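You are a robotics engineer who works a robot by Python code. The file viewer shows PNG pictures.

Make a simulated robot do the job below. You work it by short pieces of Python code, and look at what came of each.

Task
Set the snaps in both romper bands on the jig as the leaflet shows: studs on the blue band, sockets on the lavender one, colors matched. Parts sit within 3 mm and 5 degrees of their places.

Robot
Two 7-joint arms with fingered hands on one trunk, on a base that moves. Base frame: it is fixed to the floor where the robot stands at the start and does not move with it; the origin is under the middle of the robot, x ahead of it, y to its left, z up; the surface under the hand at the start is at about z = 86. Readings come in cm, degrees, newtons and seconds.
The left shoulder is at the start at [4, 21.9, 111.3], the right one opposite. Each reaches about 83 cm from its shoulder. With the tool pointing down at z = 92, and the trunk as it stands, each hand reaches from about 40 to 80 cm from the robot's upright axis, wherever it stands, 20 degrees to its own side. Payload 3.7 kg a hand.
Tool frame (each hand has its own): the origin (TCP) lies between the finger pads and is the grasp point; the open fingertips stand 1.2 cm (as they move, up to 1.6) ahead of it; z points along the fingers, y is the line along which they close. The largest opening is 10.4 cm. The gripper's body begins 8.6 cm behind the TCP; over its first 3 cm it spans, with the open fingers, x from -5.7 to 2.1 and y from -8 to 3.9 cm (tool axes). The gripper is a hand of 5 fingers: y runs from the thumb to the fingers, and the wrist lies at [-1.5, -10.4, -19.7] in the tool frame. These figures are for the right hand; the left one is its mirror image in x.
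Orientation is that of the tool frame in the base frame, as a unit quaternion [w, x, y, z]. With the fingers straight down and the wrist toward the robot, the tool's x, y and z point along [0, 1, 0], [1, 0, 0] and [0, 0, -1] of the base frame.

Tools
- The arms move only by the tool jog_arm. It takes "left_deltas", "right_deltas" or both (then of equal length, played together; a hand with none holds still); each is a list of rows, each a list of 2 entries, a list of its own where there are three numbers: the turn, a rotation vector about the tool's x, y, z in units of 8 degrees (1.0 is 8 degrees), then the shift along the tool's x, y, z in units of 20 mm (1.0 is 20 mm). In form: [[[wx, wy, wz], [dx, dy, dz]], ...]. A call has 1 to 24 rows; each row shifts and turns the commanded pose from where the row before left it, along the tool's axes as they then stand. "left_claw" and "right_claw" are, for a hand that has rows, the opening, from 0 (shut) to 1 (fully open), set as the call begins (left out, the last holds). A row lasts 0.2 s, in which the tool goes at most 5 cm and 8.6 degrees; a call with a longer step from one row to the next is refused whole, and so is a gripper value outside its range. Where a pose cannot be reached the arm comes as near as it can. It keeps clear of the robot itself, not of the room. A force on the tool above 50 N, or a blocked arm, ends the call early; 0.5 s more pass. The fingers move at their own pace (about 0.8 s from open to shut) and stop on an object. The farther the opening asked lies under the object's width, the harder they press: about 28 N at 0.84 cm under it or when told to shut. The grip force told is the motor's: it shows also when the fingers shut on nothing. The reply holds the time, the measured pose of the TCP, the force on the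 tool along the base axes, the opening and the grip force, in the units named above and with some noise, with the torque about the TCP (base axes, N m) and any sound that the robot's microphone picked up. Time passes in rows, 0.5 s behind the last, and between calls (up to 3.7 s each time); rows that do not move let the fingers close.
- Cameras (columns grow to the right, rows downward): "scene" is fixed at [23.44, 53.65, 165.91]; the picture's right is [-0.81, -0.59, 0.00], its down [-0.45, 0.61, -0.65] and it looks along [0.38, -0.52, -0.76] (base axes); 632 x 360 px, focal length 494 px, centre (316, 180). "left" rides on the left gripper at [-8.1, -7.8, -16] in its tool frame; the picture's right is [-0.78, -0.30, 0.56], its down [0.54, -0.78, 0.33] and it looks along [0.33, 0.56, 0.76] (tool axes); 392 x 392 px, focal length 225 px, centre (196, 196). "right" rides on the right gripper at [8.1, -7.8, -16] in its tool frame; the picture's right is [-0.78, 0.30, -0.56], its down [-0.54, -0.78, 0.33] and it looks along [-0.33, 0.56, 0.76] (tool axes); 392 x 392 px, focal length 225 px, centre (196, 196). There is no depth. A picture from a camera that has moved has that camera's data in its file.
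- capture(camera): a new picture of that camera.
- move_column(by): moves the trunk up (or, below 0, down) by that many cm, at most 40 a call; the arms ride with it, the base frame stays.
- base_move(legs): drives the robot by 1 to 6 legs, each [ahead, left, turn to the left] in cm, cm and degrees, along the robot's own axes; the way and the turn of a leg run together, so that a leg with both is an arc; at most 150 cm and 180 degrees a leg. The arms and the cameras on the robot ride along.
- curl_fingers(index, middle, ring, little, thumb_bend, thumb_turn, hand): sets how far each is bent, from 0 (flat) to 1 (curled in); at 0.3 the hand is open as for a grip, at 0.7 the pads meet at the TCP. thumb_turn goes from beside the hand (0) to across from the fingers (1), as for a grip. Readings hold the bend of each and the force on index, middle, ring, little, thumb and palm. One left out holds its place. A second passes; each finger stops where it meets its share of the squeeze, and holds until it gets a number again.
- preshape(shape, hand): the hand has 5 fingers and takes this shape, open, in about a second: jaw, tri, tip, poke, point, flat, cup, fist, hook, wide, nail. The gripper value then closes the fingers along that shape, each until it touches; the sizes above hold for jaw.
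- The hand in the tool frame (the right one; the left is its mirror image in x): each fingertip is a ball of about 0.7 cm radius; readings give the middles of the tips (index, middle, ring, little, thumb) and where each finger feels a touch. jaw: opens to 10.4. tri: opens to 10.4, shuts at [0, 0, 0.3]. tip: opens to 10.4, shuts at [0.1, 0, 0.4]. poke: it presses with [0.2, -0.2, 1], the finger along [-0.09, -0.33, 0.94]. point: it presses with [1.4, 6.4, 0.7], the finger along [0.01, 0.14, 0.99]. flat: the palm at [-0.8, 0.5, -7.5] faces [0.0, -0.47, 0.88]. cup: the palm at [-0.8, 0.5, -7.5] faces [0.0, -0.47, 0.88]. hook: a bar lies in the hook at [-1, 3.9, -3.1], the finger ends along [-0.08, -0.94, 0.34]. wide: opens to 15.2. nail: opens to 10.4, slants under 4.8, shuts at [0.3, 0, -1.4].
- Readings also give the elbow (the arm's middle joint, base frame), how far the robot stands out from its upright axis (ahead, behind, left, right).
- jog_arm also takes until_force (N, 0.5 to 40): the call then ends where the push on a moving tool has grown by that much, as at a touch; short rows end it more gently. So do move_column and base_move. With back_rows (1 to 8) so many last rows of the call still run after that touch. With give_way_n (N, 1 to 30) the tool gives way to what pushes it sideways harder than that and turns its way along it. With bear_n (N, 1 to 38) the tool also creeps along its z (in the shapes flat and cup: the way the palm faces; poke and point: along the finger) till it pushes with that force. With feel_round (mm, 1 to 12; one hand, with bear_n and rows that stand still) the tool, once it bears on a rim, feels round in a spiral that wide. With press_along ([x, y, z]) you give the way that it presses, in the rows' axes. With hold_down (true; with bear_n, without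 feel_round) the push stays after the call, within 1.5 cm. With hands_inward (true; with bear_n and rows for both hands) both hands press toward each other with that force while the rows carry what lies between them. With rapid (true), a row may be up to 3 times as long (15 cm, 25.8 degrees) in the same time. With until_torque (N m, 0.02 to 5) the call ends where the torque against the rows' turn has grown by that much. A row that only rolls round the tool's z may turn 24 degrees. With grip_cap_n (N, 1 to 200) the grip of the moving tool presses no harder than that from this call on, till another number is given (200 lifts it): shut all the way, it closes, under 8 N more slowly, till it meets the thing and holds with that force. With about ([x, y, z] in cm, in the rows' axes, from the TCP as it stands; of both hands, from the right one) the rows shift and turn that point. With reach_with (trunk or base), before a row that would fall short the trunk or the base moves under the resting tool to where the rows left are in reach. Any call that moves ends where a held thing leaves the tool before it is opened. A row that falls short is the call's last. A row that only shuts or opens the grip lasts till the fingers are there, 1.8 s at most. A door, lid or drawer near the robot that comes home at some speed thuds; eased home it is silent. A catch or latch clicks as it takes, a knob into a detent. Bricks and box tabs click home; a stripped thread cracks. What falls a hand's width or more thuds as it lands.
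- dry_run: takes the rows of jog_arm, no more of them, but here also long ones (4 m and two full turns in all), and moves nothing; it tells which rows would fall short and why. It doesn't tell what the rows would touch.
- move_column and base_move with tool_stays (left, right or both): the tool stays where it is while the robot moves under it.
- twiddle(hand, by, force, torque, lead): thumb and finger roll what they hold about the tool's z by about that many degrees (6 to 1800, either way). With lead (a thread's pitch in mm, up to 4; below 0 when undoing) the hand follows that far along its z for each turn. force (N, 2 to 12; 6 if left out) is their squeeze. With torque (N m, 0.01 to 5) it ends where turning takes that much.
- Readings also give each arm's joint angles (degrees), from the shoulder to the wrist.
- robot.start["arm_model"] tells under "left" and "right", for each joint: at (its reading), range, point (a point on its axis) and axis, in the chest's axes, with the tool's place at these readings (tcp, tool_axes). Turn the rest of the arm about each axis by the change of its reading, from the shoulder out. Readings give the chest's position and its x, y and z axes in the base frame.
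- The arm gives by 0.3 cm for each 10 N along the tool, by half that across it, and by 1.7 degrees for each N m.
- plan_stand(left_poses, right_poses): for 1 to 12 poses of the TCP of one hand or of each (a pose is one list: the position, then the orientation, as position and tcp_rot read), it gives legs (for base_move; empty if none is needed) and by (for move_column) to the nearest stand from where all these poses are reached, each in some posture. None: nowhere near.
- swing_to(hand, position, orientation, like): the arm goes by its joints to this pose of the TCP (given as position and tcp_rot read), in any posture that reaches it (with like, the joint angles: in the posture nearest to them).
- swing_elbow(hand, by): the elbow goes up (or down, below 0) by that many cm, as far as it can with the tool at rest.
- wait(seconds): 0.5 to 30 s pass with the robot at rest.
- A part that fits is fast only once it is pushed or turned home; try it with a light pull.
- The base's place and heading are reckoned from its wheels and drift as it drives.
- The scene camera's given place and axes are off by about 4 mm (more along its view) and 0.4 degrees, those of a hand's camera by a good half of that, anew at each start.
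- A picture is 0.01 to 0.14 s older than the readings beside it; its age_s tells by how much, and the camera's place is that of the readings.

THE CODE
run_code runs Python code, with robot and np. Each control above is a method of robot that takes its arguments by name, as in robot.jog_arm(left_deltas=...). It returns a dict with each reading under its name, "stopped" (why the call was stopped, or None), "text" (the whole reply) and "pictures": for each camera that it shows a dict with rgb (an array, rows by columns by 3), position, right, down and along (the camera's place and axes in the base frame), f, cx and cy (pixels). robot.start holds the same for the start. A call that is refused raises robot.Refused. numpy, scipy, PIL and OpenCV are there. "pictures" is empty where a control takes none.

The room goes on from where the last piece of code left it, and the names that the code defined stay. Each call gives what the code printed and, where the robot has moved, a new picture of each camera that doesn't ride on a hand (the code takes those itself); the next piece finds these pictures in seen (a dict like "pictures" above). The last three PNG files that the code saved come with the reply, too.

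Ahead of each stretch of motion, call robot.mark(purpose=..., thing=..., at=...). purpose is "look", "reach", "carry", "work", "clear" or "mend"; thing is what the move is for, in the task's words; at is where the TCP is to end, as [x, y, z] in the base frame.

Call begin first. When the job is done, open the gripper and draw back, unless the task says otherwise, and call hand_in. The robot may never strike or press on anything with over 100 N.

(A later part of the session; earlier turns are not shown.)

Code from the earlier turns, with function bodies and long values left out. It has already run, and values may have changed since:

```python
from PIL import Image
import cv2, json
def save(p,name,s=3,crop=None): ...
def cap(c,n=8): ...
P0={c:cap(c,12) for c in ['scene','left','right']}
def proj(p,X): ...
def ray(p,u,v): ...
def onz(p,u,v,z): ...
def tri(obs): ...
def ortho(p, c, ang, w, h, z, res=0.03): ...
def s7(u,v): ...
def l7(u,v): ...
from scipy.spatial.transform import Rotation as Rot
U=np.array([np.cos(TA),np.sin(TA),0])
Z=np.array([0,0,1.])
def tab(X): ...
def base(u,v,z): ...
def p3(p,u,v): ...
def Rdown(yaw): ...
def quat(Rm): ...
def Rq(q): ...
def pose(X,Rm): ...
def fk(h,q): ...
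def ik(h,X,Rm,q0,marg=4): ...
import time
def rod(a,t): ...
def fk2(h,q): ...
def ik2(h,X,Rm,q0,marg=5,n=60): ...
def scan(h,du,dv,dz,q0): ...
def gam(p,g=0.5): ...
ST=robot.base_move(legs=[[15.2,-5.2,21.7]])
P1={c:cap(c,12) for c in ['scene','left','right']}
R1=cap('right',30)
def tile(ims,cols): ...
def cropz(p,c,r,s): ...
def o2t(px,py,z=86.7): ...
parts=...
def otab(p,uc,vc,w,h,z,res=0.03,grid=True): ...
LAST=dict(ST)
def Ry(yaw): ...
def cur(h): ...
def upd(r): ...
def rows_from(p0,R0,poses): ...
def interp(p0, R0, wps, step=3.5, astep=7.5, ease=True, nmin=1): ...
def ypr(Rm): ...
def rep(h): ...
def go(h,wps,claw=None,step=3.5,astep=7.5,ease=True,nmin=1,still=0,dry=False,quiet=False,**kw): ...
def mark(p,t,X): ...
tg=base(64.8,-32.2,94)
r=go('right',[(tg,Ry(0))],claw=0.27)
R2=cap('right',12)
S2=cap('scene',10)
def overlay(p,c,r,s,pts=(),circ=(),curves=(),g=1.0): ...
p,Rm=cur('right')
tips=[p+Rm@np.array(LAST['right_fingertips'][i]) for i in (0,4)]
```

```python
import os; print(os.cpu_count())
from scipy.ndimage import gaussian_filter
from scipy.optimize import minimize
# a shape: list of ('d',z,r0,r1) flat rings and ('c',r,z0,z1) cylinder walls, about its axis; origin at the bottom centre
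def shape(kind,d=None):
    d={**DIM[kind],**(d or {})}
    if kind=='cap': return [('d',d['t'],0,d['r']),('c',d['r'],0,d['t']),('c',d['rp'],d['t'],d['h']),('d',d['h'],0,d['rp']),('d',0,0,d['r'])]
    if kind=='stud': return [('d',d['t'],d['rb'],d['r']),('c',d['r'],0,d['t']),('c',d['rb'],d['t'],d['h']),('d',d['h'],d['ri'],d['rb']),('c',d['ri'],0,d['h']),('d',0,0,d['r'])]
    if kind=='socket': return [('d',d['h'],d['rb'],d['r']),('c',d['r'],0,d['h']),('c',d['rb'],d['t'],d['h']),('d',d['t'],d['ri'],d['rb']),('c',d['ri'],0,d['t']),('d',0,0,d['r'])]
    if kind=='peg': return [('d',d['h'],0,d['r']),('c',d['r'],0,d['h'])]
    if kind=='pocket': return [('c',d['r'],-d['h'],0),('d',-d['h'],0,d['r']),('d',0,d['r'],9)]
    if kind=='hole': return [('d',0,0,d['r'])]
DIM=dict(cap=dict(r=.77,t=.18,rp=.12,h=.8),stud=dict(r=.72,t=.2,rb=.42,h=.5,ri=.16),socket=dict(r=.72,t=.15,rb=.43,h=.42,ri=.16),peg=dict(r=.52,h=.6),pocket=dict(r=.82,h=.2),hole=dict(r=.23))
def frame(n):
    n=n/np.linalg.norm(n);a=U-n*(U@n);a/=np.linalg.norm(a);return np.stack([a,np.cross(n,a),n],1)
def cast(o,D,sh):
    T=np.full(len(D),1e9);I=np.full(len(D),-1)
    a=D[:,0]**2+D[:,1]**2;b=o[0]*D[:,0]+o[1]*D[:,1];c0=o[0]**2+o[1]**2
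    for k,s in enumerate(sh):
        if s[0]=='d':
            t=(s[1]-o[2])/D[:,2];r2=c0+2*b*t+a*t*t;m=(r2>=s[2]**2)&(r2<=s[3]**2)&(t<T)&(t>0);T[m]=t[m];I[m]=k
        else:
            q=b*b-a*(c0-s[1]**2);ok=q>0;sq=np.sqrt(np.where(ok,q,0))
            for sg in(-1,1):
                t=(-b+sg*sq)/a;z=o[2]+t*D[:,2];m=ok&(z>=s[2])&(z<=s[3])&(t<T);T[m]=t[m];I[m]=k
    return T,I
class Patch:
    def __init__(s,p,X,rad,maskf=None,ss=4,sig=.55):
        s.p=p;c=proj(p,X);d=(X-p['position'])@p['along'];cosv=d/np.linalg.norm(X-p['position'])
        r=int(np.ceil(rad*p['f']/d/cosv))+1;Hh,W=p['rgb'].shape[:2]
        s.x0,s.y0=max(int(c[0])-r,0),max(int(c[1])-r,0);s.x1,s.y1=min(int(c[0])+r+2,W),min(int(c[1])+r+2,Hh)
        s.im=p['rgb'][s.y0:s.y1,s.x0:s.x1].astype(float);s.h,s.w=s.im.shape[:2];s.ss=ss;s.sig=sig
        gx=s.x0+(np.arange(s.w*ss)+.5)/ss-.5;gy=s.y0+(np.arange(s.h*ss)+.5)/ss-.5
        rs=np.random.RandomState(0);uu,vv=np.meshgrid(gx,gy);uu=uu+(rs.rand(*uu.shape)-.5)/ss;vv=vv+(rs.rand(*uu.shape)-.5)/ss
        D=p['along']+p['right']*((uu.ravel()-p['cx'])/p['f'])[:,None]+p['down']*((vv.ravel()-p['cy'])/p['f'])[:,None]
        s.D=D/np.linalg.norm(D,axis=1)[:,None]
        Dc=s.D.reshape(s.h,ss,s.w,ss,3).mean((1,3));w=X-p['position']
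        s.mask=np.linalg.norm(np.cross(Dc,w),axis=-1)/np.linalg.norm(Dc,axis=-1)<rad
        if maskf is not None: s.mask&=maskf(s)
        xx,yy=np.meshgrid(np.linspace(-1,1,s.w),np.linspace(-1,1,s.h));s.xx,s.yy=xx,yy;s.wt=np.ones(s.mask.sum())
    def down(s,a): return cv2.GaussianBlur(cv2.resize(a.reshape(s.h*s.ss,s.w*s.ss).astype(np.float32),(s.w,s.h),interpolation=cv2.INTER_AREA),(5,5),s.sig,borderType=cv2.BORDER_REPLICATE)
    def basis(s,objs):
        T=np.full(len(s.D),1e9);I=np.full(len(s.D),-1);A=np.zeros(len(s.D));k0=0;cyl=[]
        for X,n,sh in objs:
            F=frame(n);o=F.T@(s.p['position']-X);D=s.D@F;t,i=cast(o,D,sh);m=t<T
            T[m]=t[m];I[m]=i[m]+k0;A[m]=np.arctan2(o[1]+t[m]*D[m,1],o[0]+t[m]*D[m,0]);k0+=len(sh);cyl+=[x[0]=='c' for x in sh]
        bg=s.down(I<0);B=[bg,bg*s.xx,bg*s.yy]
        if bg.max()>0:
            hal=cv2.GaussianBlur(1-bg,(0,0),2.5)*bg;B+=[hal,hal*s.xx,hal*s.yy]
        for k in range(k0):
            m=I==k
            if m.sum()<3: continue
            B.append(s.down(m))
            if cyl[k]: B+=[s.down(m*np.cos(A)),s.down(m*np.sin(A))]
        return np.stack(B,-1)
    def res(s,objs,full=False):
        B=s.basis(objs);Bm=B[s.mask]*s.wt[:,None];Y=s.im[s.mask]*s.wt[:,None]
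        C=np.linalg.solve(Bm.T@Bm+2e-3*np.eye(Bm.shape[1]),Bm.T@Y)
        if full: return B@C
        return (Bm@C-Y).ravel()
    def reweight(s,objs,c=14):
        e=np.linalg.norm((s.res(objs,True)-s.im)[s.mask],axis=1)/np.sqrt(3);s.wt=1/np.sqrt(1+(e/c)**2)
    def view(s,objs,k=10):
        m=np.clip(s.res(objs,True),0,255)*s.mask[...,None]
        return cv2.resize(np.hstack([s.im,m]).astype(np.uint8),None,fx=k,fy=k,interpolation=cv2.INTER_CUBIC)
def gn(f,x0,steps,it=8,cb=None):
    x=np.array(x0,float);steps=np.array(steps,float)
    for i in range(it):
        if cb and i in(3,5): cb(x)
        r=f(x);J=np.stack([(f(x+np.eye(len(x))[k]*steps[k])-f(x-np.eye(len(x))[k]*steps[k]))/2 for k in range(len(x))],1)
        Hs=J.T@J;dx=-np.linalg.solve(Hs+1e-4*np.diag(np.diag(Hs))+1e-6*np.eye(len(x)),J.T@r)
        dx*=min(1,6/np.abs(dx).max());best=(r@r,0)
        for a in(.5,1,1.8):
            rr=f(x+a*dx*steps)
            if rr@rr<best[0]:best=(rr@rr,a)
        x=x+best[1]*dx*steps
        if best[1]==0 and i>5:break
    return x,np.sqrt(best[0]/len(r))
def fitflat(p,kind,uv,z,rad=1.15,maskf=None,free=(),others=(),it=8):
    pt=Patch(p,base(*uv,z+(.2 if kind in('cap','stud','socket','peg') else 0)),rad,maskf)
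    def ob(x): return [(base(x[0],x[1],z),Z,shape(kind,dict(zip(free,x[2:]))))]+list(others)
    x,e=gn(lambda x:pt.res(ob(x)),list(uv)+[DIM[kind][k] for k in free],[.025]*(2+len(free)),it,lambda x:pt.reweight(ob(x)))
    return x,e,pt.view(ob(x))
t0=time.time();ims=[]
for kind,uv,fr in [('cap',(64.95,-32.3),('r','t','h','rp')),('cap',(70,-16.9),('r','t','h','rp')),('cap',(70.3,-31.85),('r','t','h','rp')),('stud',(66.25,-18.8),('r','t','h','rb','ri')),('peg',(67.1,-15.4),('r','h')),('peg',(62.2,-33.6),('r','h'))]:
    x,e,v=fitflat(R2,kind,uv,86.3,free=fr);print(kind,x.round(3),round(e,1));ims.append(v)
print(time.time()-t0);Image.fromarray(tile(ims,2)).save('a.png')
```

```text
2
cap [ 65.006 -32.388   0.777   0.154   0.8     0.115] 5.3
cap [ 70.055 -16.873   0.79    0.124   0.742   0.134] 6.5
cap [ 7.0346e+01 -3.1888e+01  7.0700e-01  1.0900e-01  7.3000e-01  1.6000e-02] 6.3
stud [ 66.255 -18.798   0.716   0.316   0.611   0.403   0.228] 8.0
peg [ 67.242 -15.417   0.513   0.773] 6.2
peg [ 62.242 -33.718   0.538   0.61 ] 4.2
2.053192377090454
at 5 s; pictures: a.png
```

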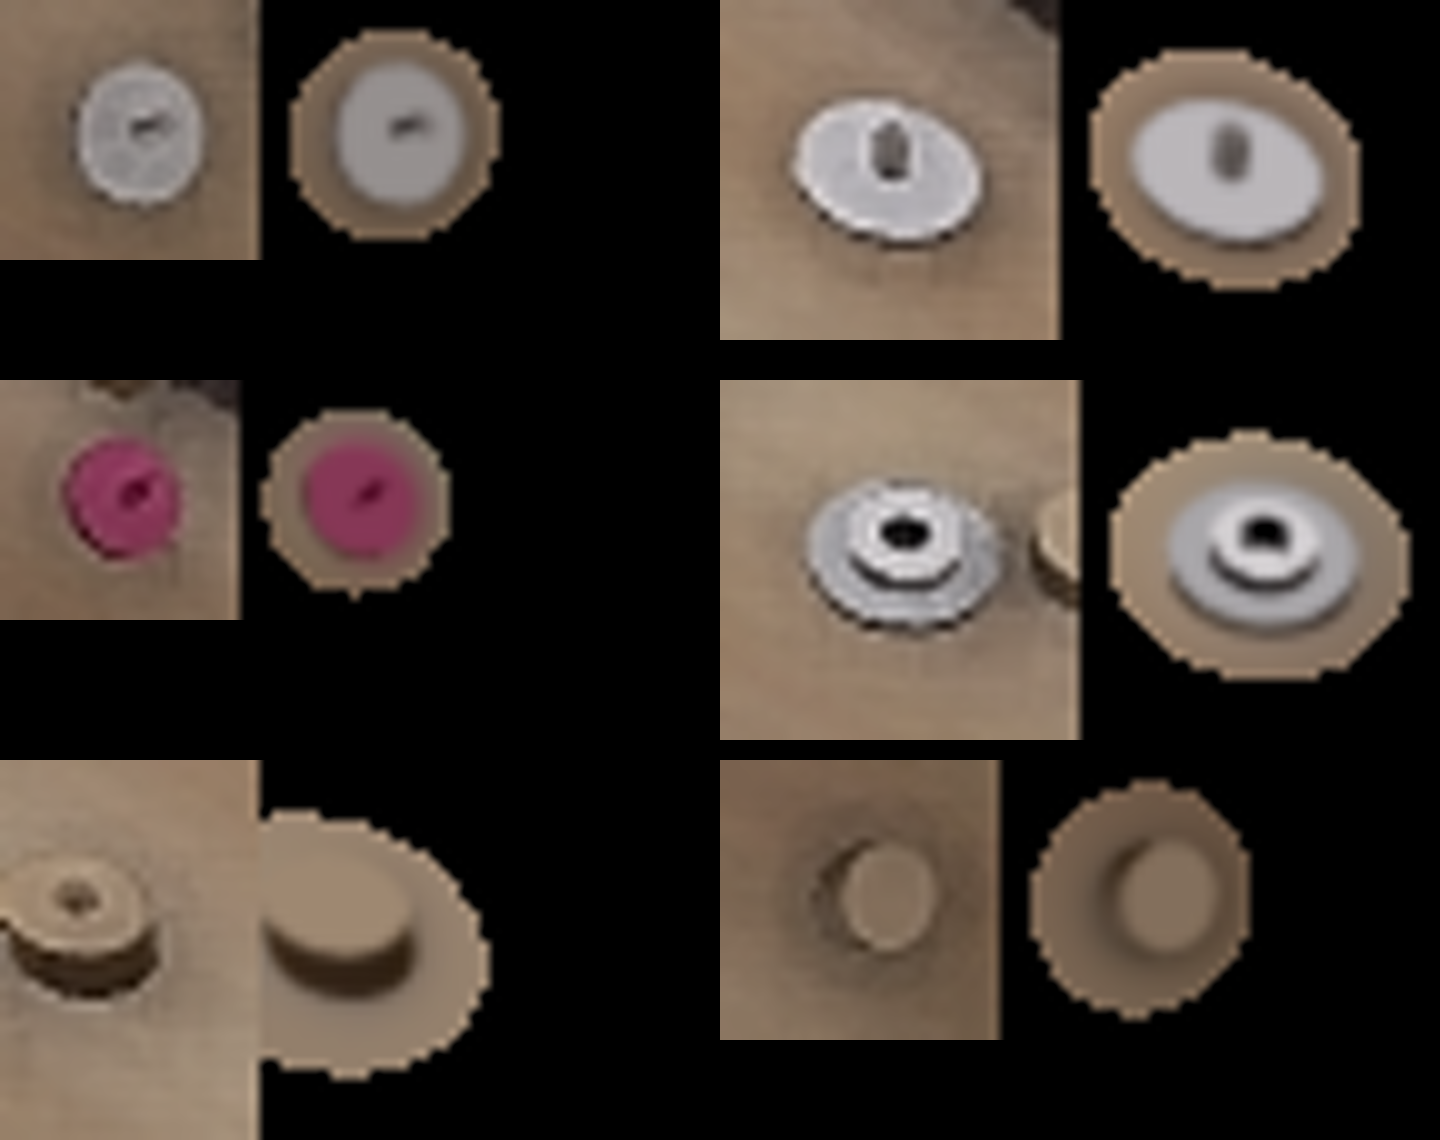

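```python
PSF=dict(right=[.4,.6,1.2],left=[.6,.3,1.2],scene=[.5,.5,1.2])
def _down(s,a):
    x=cv2.resize(a.reshape(s.h*s.ss,s.w*s.ss).astype(np.float32),(s.w,s.h),interpolation=cv2.INTER_AREA)
    k=PSF[s.p.get('cam','right')]
    x=cv2.GaussianBlur(x,(5,5),max(k[0],.05),borderType=cv2.BORDER_REPLICATE)
    return x+k[1]*(x-cv2.GaussianBlur(x,(9,9),k[2],borderType=cv2.BORDER_REPLICATE))
Patch.down=_down
def _res(s,objs,full=False):
    B=s.basis(objs);Bm=B[s.mask]*s.wt[:,None];mu=s.im[s.mask].mean(0);Y=(s.im[s.mask]-mu)*s.wt[:,None]
    lam=.02
    C=np.linalg.solve(Bm.T@Bm+lam*np.eye(Bm.shape[1]),Bm.T@Y)
    if full: return B@C+mu
    return np.r_[(Bm@C-Y).ravel(),np.sqrt(lam*(C**2).sum())]
Patch.res=_res
cs=[('cap',(65.0,-32.39)),('cap',(70.05,-16.87)),('stud',(66.25,-18.8))]
pts=[Patch(R2,base(*uv,86.5),1.0) for k,uv in cs]
def f(x):
    PSF['right']=list(x[:3]);o=[]
    for i,((k,uv),pt) in enumerate(zip(cs,pts)):
        d=dict(zip(('r','t','h','rp'),x[9:13])) if k=='cap' else dict(zip(('r','t','h','rb','ri'),x[13:18]))
        o.append(pt.res([(base(x[3+2*i],x[4+2*i],86.3),Z,shape(k,d))]))
    return np.concatenate(o)
x,e=gn(f,[.4,.6,1.2]+[a for k,uv in cs for a in uv]+[.77,.16,.78,.12,.72,.22,.55,.41,.2],[.05,.1,.1]+[.025]*15,12);print(x.round(3),e);f(x)
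def holes(p,uv,z):
    x,e,v=fitflat(p,'hole',uv,z,rad=.6,free=('r',));return x
for i,(a,b,c) in enumerate([(-16.05,-16.0,0),(-20.25,-20.25,0),(-24.5,-24.5,0),(-28.7,-28.7,0)]):
    xa=holes(R1,(73.85,a),87.7);xb=holes(R2,(74.05,b),87.7);xc=holes(P0['right'],(74.1,b+.1),87.7)
    ob=[(pp,*proj(pp,base(x_[0],x_[1],87.7))) for pp,x_ in((R1,xa),(R2,xb),(P0['right'],xc))]
    X,e=tri(ob[:2]);print(xa.round(3),xb.round(3),xc.round(3),tab(X).round(2),e)
for uv1,uv2 in [((64.75,-32.2),(65,-32.39)),((69.7,-16.85),(70.05,-16.87)),((62.8,-23.3),(63.05,-23.4))]:
    xa=fitflat(R1,'cap',uv1,86.3)[0];xb=fitflat(R2,'cap',uv2,86.3)[0]
    X,e=tri([(pp,*proj(pp,base(x_[0],x_[1],86.3))) for pp,x_ in((R1,xa),(R2,xb))]);print(xa.round(3),xb.round(3),tab(X).round(2),e)
```

```text
[ -0.331   1.075   0.924  65.003 -32.39   70.031 -16.882  66.297 -18.773
   0.767   0.164   0.769   0.137   0.734   0.247   0.638   0.437   0.18 ] 9.290218942173516
[ 73.849 -16.089   0.221] [ 74.193 -16.107   0.231] [ 74.149 -15.914   0.225] [ 73.88 -16.14  87.98] [array([ 0.76, -0.21]), array([-1.34,  0.01])]
[ 73.836 -20.335   0.231] [ 74.157 -20.393   0.231] [ 74.118 -20.157   0.219] [ 73.85 -20.36  87.97] [array([ 0.69, -0.15]), array([-1.15,  0.04])]
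[ 73.8   -24.548   0.216] [ 74.107 -24.653   0.224] [ 74.052 -24.387   0.222] [ 73.81 -24.56  87.97] [array([ 0.66, -0.08]), array([-1.06,  0.03])]
[ 73.781 -28.781   0.167] [ 74.057 -28.911   0.23 ] [ 74.073 -28.641   0.239] [ 73.77 -28.76  87.97] [array([ 0.57, -0.  ]), array([-0.88, -0.01])]
[ 64.74  -32.221] [ 65.001 -32.383] [ 64.8  -32.14  86.69] [array([ 0.71, -0.08]), array([-1.15,  0.1 ])]
[ 69.702 -16.889] [ 70.024 -16.885] [ 69.75 -16.92  86.62] [array([ 0.74, -0.29]), array([-1.38,  0.13])]
[ 62.804 -23.299] [ 63.05 -23.4 ] [ 62.9  -23.33  86.5 ] [array([ 0.81, -0.46]), array([-1.54,  0.45])]
at 5 s; pictures: none, as the robot has not moved
```

```python
PSF['right']=[.2,1.05,.92]
DIM['cap']=dict(r=.77,t=.17,rp=.13,h=.77);DIM['stud']=dict(r=.73,t=.24,rb=.43,h=.6,ri=.18)
VIEWS=[]
def look(h,n=10,tag=''):
    p=cap(h,n);p['cam']=h;p['tcp'],p['R']=cur(h);p['tips']=np.array(LAST[h+'_fingertips']);p['tag']=tag;p['t']=LAST['t'];VIEWS.append(p);return p
R2['cam']='right';R2['tcp'],R2['R']=cur('right');R2['tips']=np.array(LAST['right_fingertips']);R2['tag']='hover';VIEWS.append(R2)
tg=base(64.93,-32.55,88.3)
mark('reach','white cap',tg)
r=go('right',[(tg,Ry(0))],claw=0.22,step=2.5)
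R3=look('right');save(R3,'a.png',4)
for p in (R2,R3): print(p['R'].T@(p['position']-p['tcp']),p['R'].T@p['along'],p['R'].T@p['right'])
for i,a in enumerate([-16.05,-20.3,-24.55,-28.8,-33.05]):
    xb=holes(R2,(74.05,a),87.8);xc=holes(R3,(74.05,a),87.8)
    ob=[(pp,*proj(pp,base(x_[0],x_[1],87.8))) for pp,x_ in((R2,xb),(R3,xc))]
    X,e=tri(ob[:2]);print(xb.round(3),xc.round(3),tab(X).round(2),e)
for uv2 in [(65,-32.39),(70.05,-16.87),(63.05,-23.4),(70.3,-31.85)]:
    xa=fitflat(R2,'cap',uv2,86.3)[0];xb=fitflat(R3,'cap',uv2,86.3)[0]
    X,e=tri([(pp,*proj(pp,base(x_[0],x_[1],86.3))) for pp,x_ in((R2,xa),(R3,xb))]);print(xa.round(3),xb.round(3),tab(X).round(2),e)
```

```text
right t 6.3 uvz [ 64.98 -32.65  88.49] yaw,tilt -0.26 [-0.25 -0.03] F [ 0.4 -0.9  0.6] open 2.3 grip 0.1 ff [0.0, 0.0, 0.1, 0.0, 0.0, 0.0] stop None
  tips [0.19, 1.96, -1.41] [0.31, -1.86, -1.43] q [65.8, 57.9, -65.6, 113.8, -129.7, 75.7, -125.9]
  >> right joints allow a turn about the tool's z of: [310.0, -30.0]
[  7.92387272  -7.78384608 -15.97423492] [-0.33403578  0.55620337  0.76088048] [-0.77599835  0.29605059 -0.55703621]
[  8.16883713  -7.76325254 -15.92064729] [-0.33308931  0.55717259  0.76063749] [-0.77525909  0.29728069 -0.55735802]
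[ 74.118 -16.143   0.228] [ 74.005 -16.066   0.239] [ 74.26 -16.01  87.58] [array([-0.68, -0.19]), array([0.78, 0.29])]
[ 74.079 -20.404   0.23 ] [ 74.296 -20.272   0.229] [ 73.35 -20.54  88.74] [array([-0.38, -0.16]), array([0.42, 0.22])]
[ 74.028 -24.653   0.216] [ 74.25  -24.537   0.228] [ 73.35 -24.59  88.68] [array([-0.47, -0.31]), array([0.52, 0.39])]
[ 73.99  -28.894   0.218] [ 74.215 -28.799   0.222] [ 73.44 -28.67  88.55] [array([-0.45, -0.45]), array([0.5 , 0.54])]
[ 73.968 -33.134   0.224] [ 74.155 -33.052   0.231] [ 73.65 -32.88  88.26] [array([-0.35, -0.52]), array([0.4 , 0.61])]
[ 65.011 -32.387] [ 65.066 -32.156] [ 65.39 -32.62  85.37] [array([-0.3 , -0.85]), array([0.34, 1.01])]
[ 70.033 -16.885] [ 70.249 -16.714] [ 69.25 -17.33  87.72] [array([-0.22, -0.02]), array([0.23, 0.04])]
[ 63.052 -23.394] [ 63.206 -23.278] [ 62.46 -23.46  88.64] [array([-0.54, -0.12]), array([0.64, 0.18])]
[ 70.321 -31.889] [ 70.528 -31.803] [ 69.96 -31.58  87.03] [array([-0.4 , -0.61]), array([0.46, 0.73])]
at 6 s; pictures: scene, a.png
```

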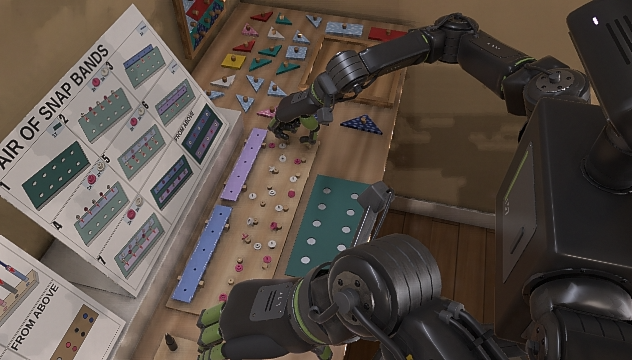

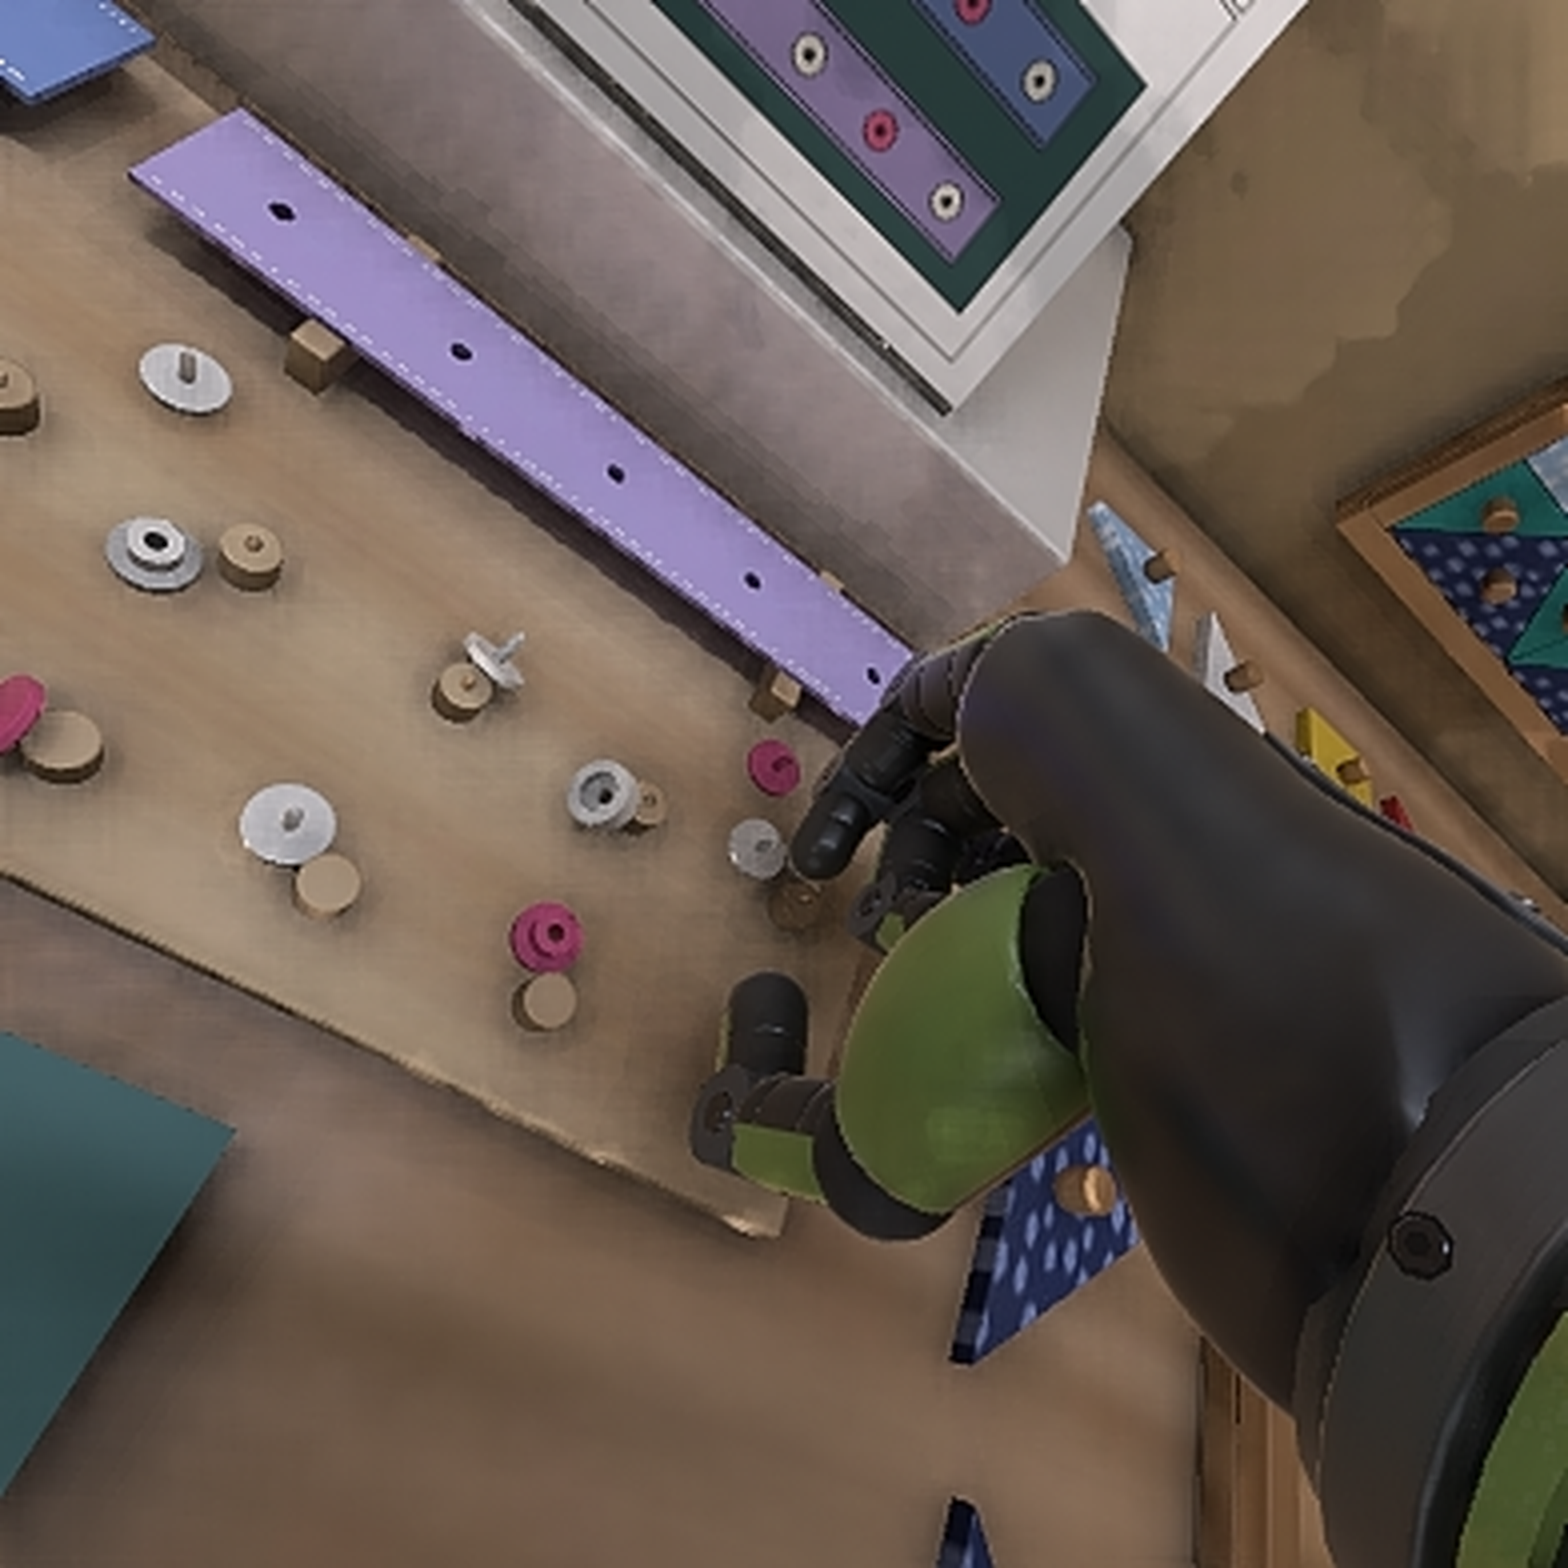

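```python
S3=cap('scene',10)
Image.fromarray(np.vstack([otab(s_,66,-13,50,13,86.5,.03) for s_ in (P0['scene'],P1['scene'],S2,S3)])).save('a.png')
Image.fromarray(np.hstack([otab(s_,66,-30,14,16,86.5,.018) for s_ in (R2,R3)])).save('b.png')
print(LAST['text'])
```

```text
t: 6.3
left_position: [40.69, 38.73, 113.44]
left_tcp_rot: [0.0, 0.561, 0.828, -0.002]
left_wrist_force: [1.0, -0.1, 0.3]
left_moment: [0.0, 0.03, 0.0]
left_opening: 10.35
left_finger_force: 0.0
left_shape: jaw
left_bend: [0.3, 0.3, 0.3, 0.3, 0.3, 0.97]
left_finger forces: [0.0, 0.0, 0.0, 0.0, 0.0, 0.0]
left_fingertips: [[-0.6, 5.8, 0.31], [1.13, 5.85, 0.38], [2.78, 5.97, 0.02], [4.36, 5.69, -1.88], [0.03, -5.92, 0.25]]
left_joint angles: [-0.1, 118.8, 32.7, 121.5, 105.9, -71.9, 45.8]
left_elbow: [3.17, 45.33, 127.75]
right_position: [72.45, -6.31, 88.49]
right_tcp_rot: [-0.001, 0.563, 0.826, -0.002]
right_wrist_force: [0.7, -0.7, 0.6]
right_moment: [0.0, 0.01, -0.01]
right_opening: 2.3
right_finger_force: 0.1
right_shape: nail
right_bend: [0.72, 0.93, 0.95, 0.96, 0.5, 1.0]
right_finger forces: [0.0, 0.0, 0.1, 0.0, 0.0, 0.0]
right_fingertips: [[0.19, 1.96, -1.41], [-0.9, -0.41, -4.7], [-2.49, -0.74, -5.55], [-3.6, -0.82, -6.16], [0.31, -1.86, -1.43]]
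right_joint angles: [65.8, 57.9, -65.6, 113.8, -129.7, 75.7, -125.9]
right_elbow: [53.3, -38.61, 104.39]
right joints allow a turn about the tool's z of: [310.0, -30.0]
trunk travel left (down, up): [-35.0, 12.1]
robot x, y, heading: [15.97, -1.89, 21.8]
stands out: [57.0, 37.4, 57.1, 55.2]
chest position: [16.08, -2.14, 111.18]
chest axes: [[0.9299, 0.3677, -0.0009], [-0.3677, 0.9299, -0.0001], [0.0008, 0.0004, 1.0]]
at 6 s; pictures: a.png, b.png
```

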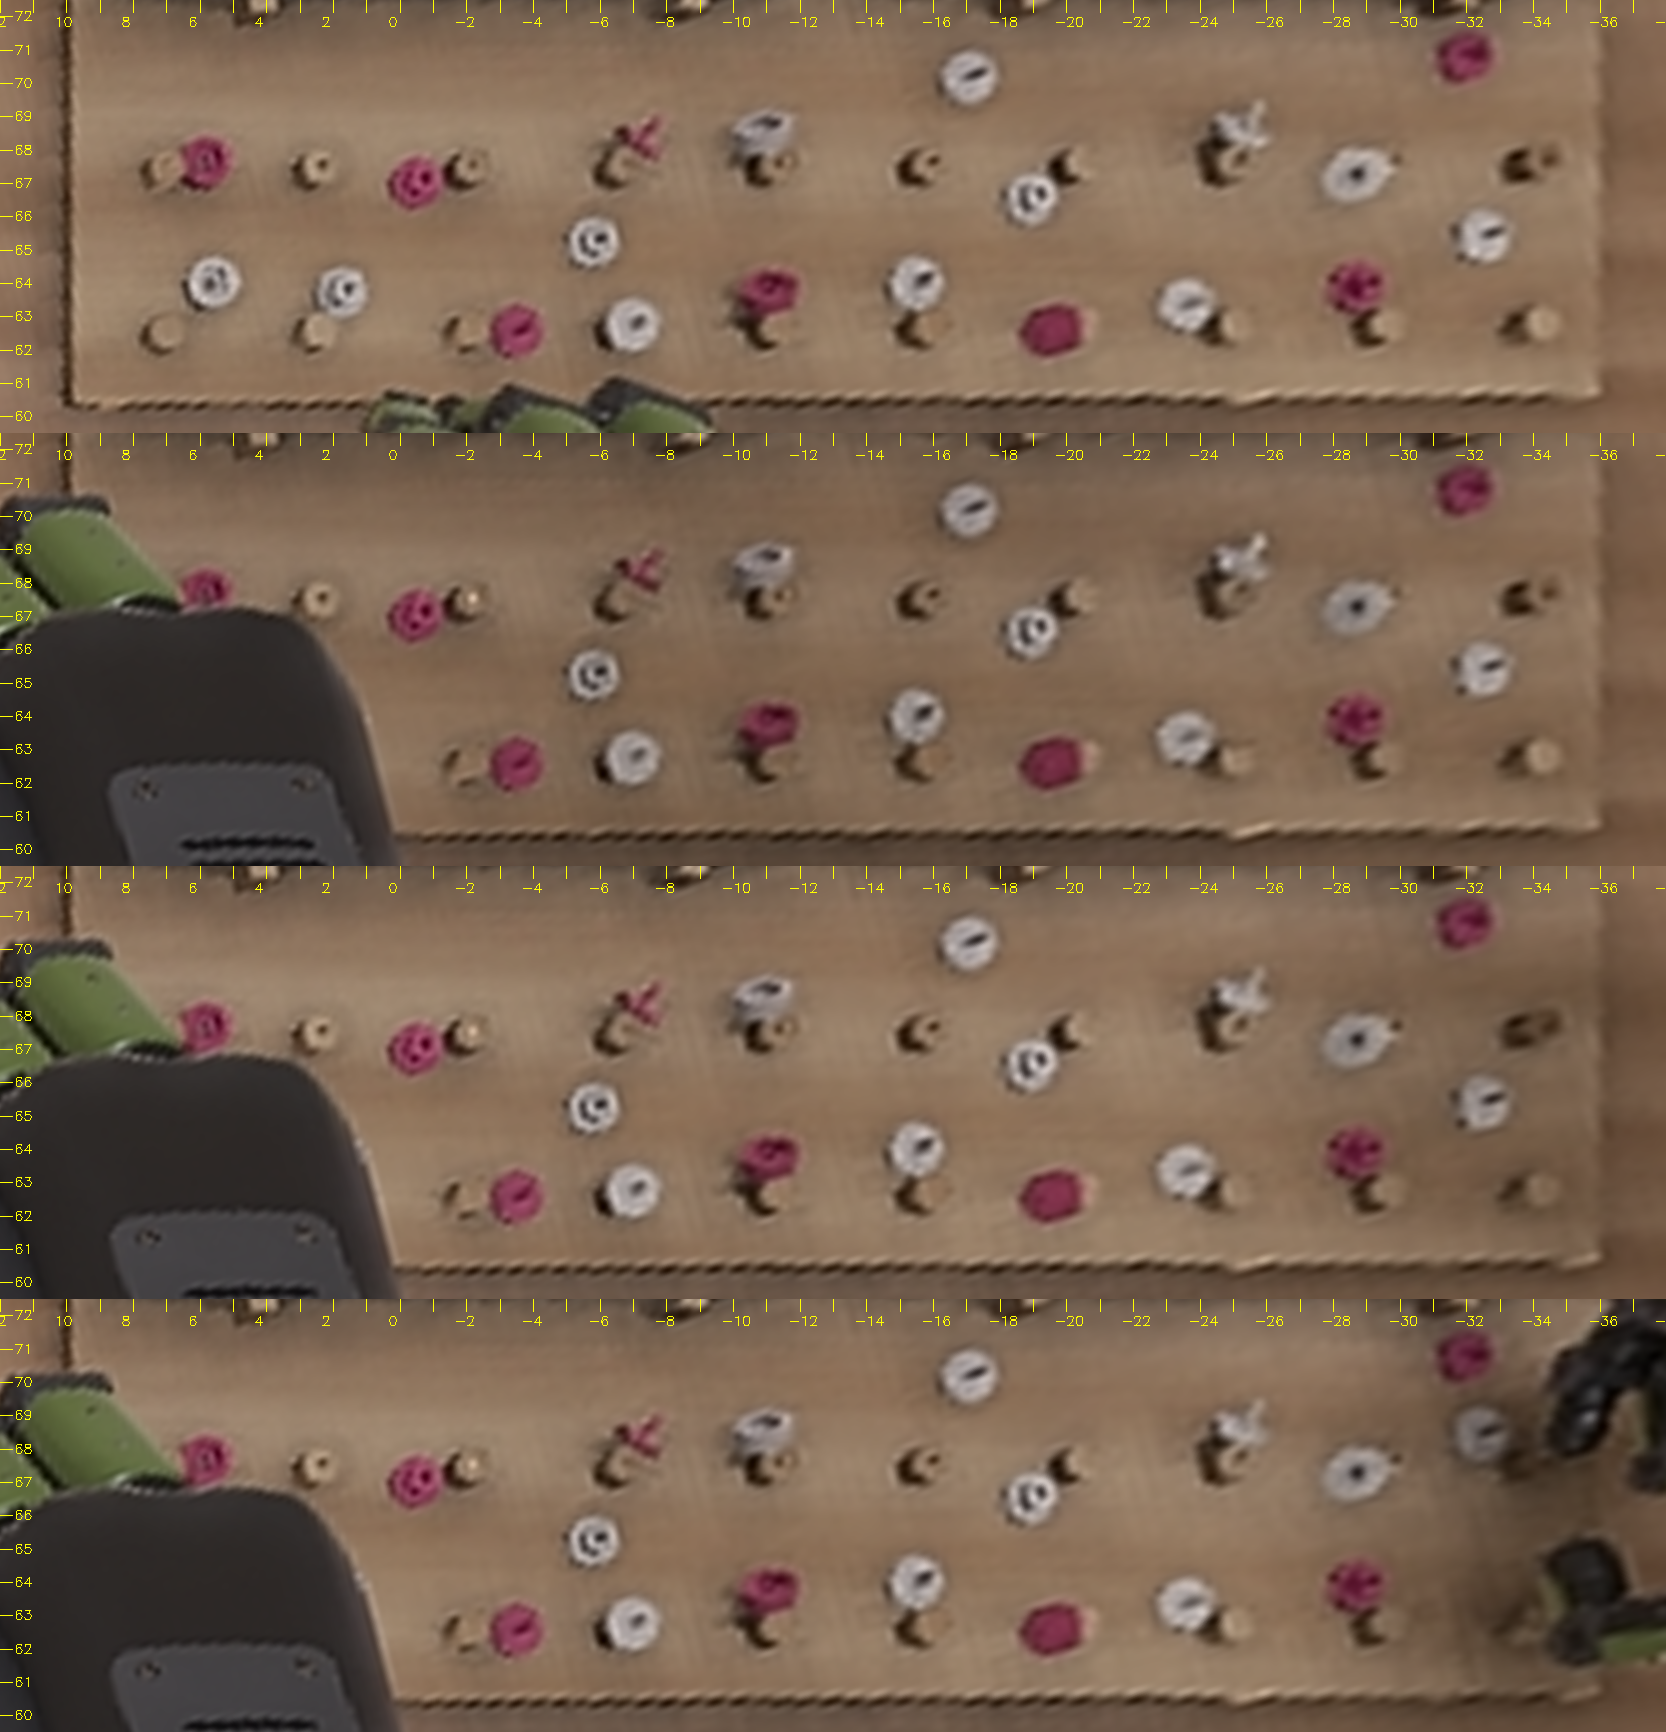

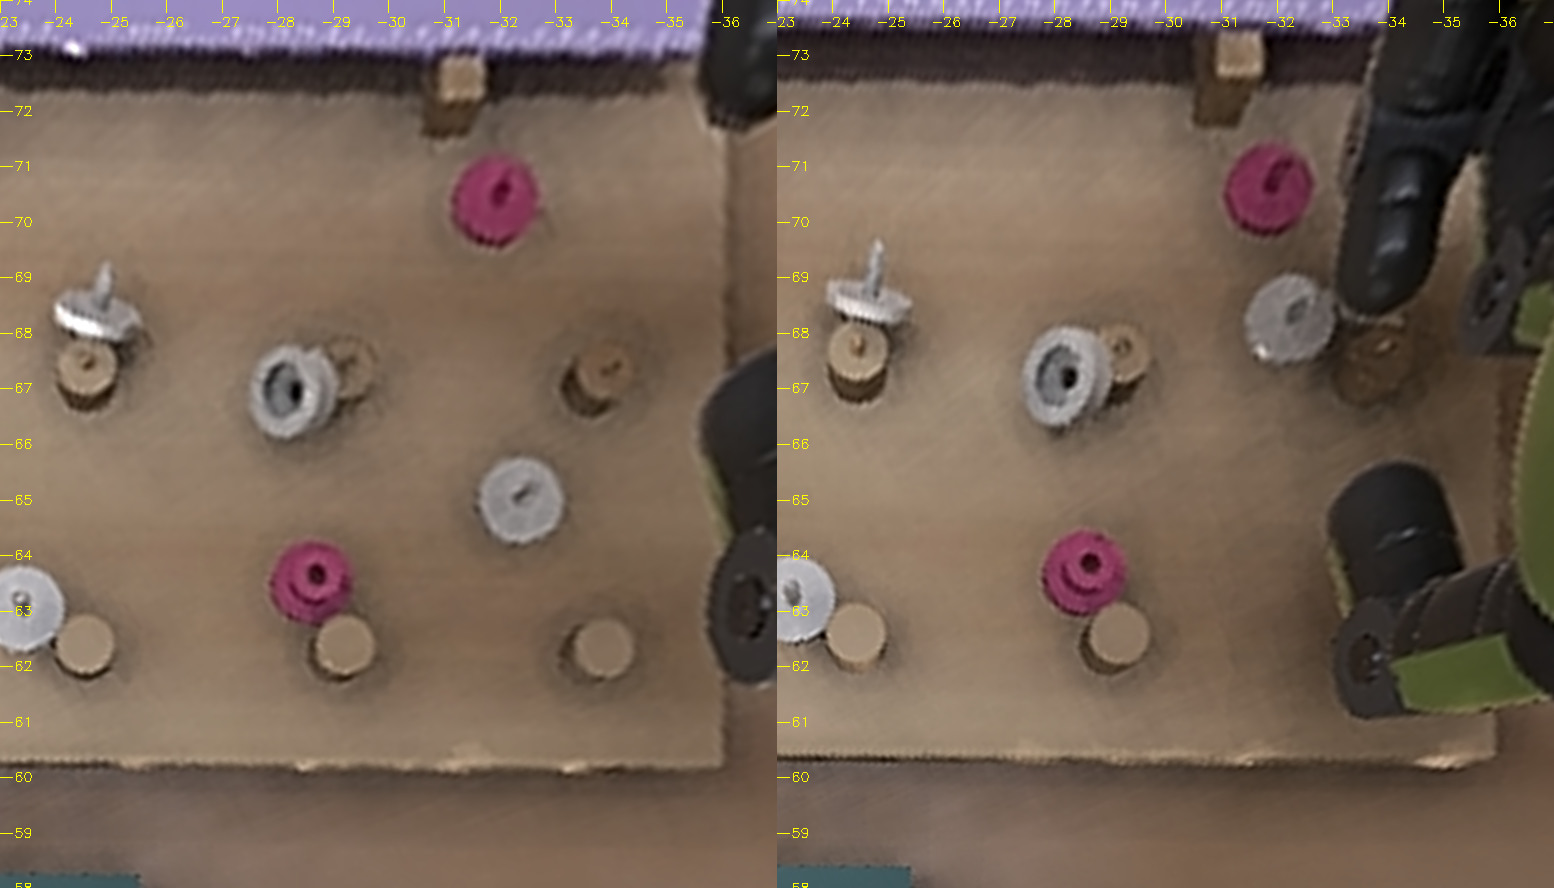

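```python
print(R3['position'],R3['along'])
for i in range(3):
    r=robot.capture(camera='right');p=r['pictures']['right'];print(p['position'],p['along'],p['age_s'],r['taken'])
R3b=cap('right',10);R3b['cam']='right'
for uv2 in [(68.2,-32.2),(70.05,-16.87),(63.05,-23.4),(70.3,-31.85)]:
    print(fitflat(R3,'cap',uv2,86.3,rad=1.0)[0].round(3),fitflat(R3b,'cap',uv2,86.3,rad=1.0)[0].round(3))
for p in (P0['right'],P0['left']):
    h='right' if p is P0['right'] else 'left'
    Rm=Rq(robot.start[h+'_tcp_rot']);print(Rm.T@(p['position']-np.array(robot.start[h+'_position'])),Rm.T@p['along'],Rm.T@p['right'])
Rm=Rq(ST['right_tcp_rot']);print(Rm.T@(R1['position']-np.array(ST['right_position'])),Rm.T@(P1['right']['position']-np.array(ST['right_position'])))
print(robot.dry_run(right_deltas=[[[0,0,0],[0,0,0]]]))
```

```text
[ 62.3   -1.51 104.44] [ 0.6374 -0.108  -0.7629]
[ 62.3   -1.51 104.44] [ 0.6374 -0.108  -0.7629] 0.022 
[ 62.3   -1.51 104.44] [ 0.6374 -0.108  -0.7629] 0.022 
[ 62.3   -1.51 104.44] [ 0.6374 -0.108  -0.7629] 0.022 
[ 68.284 -32.255] [ 68.285 -32.259]
[ 70.247 -16.716] [ 70.247 -16.716]
[ 63.219 -23.279] [ 63.217 -23.278]
[ 70.541 -31.805] [ 70.543 -31.804]
[  8.00254435  -7.78254435 -15.92770503] [-0.3364769   0.5551769   0.76074034] [-0.7757118   0.2946118  -0.55801501]
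[ -7.89108421  -7.96346198 -15.77762223] [0.33468848 0.55724787 0.75994061] [-0.77549504 -0.29540932  0.55801428]
[  8.1100935   -7.79520902 -15.91261134] [  8.1100935   -7.79520902 -15.91261134]
{'stopped': None, 'text': 'every row is in reach\nright fingertips at the last pose, as now bent (base frame): [[74.0, -5.3, 89.8], [72.3, -7.2, 93.1], [72.6, -8.8, 93.9], [72.9, -9.9, 94.6], [70.4, -6.6, 89.9]]', 'every row is in reach': '', 'right fingertips at the last pose, as now bent (base frame)': [[74.0, -5.3, 89.8], [72.3, -7.2, 93.1], [72.6, -8.8, 93.9], [72.9, -9.9, 94.6], [70.4, -6.6, 89.9]], 'pictures': {}}
at 6 s; pictures: scene
```

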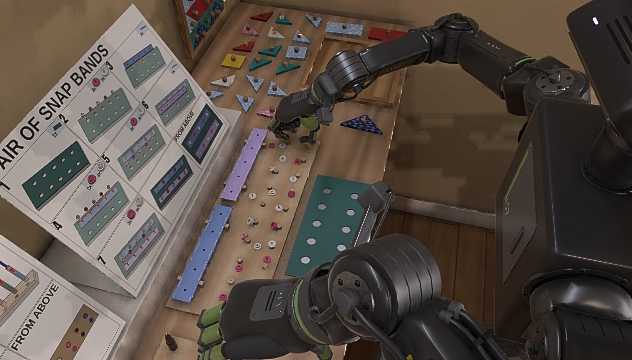

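```python
CAMT=dict(right=np.array([8.1,-7.8,-16.]),left=np.array([-8.1,-7.8,-16.]))
PIN=dict(right=np.array([.25,0.0,-.65]),left=np.array([-.25,0.0,-.65]))
def tcp_for(h,X,Rm): return X-Rm@PIN[h]
tg=tcp_for('right',base(68.25,-32.25,87.7),Ry(-45))
mark('reach','white cap',tg)
r=go('right',[(base(66.8,-32.5,88.4),Ry(-25)),(tg,Ry(-45))],step=1.5)
print(tab(tg))
R4=look('right');save(R4,'a.png',4)
print(R4['R'].T@(R4['position']-R4['tcp']))
Image.fromarray(otab(R4,67,-31,14,14,86.3,.014)).save('b.png')
```

```text
right t 8.2 uvz [ 67.9  -32.26  87.14] yaw,tilt -44.54 [ 0.16 -0.2 ] F [-0.3  0.   0.8] open 2.3 grip 0.1 ff [0.0, 0.0, 0.1, 0.1, 0.0, 0.0] stop None
  tips [0.19, 1.96, -1.41] [0.31, -1.86, -1.43] q [70.3, 41.0, -71.7, 101.4, -141.0, 103.1, -85.5]
  >> right joints allow a turn about the tool's z of: [270.0, -70.0]
[ 68.0732233 -32.4267767  87.05     ]
[  8.02485723  -7.75153186 -15.89895343]
at 8 s; pictures: scene, a.png, b.png
```

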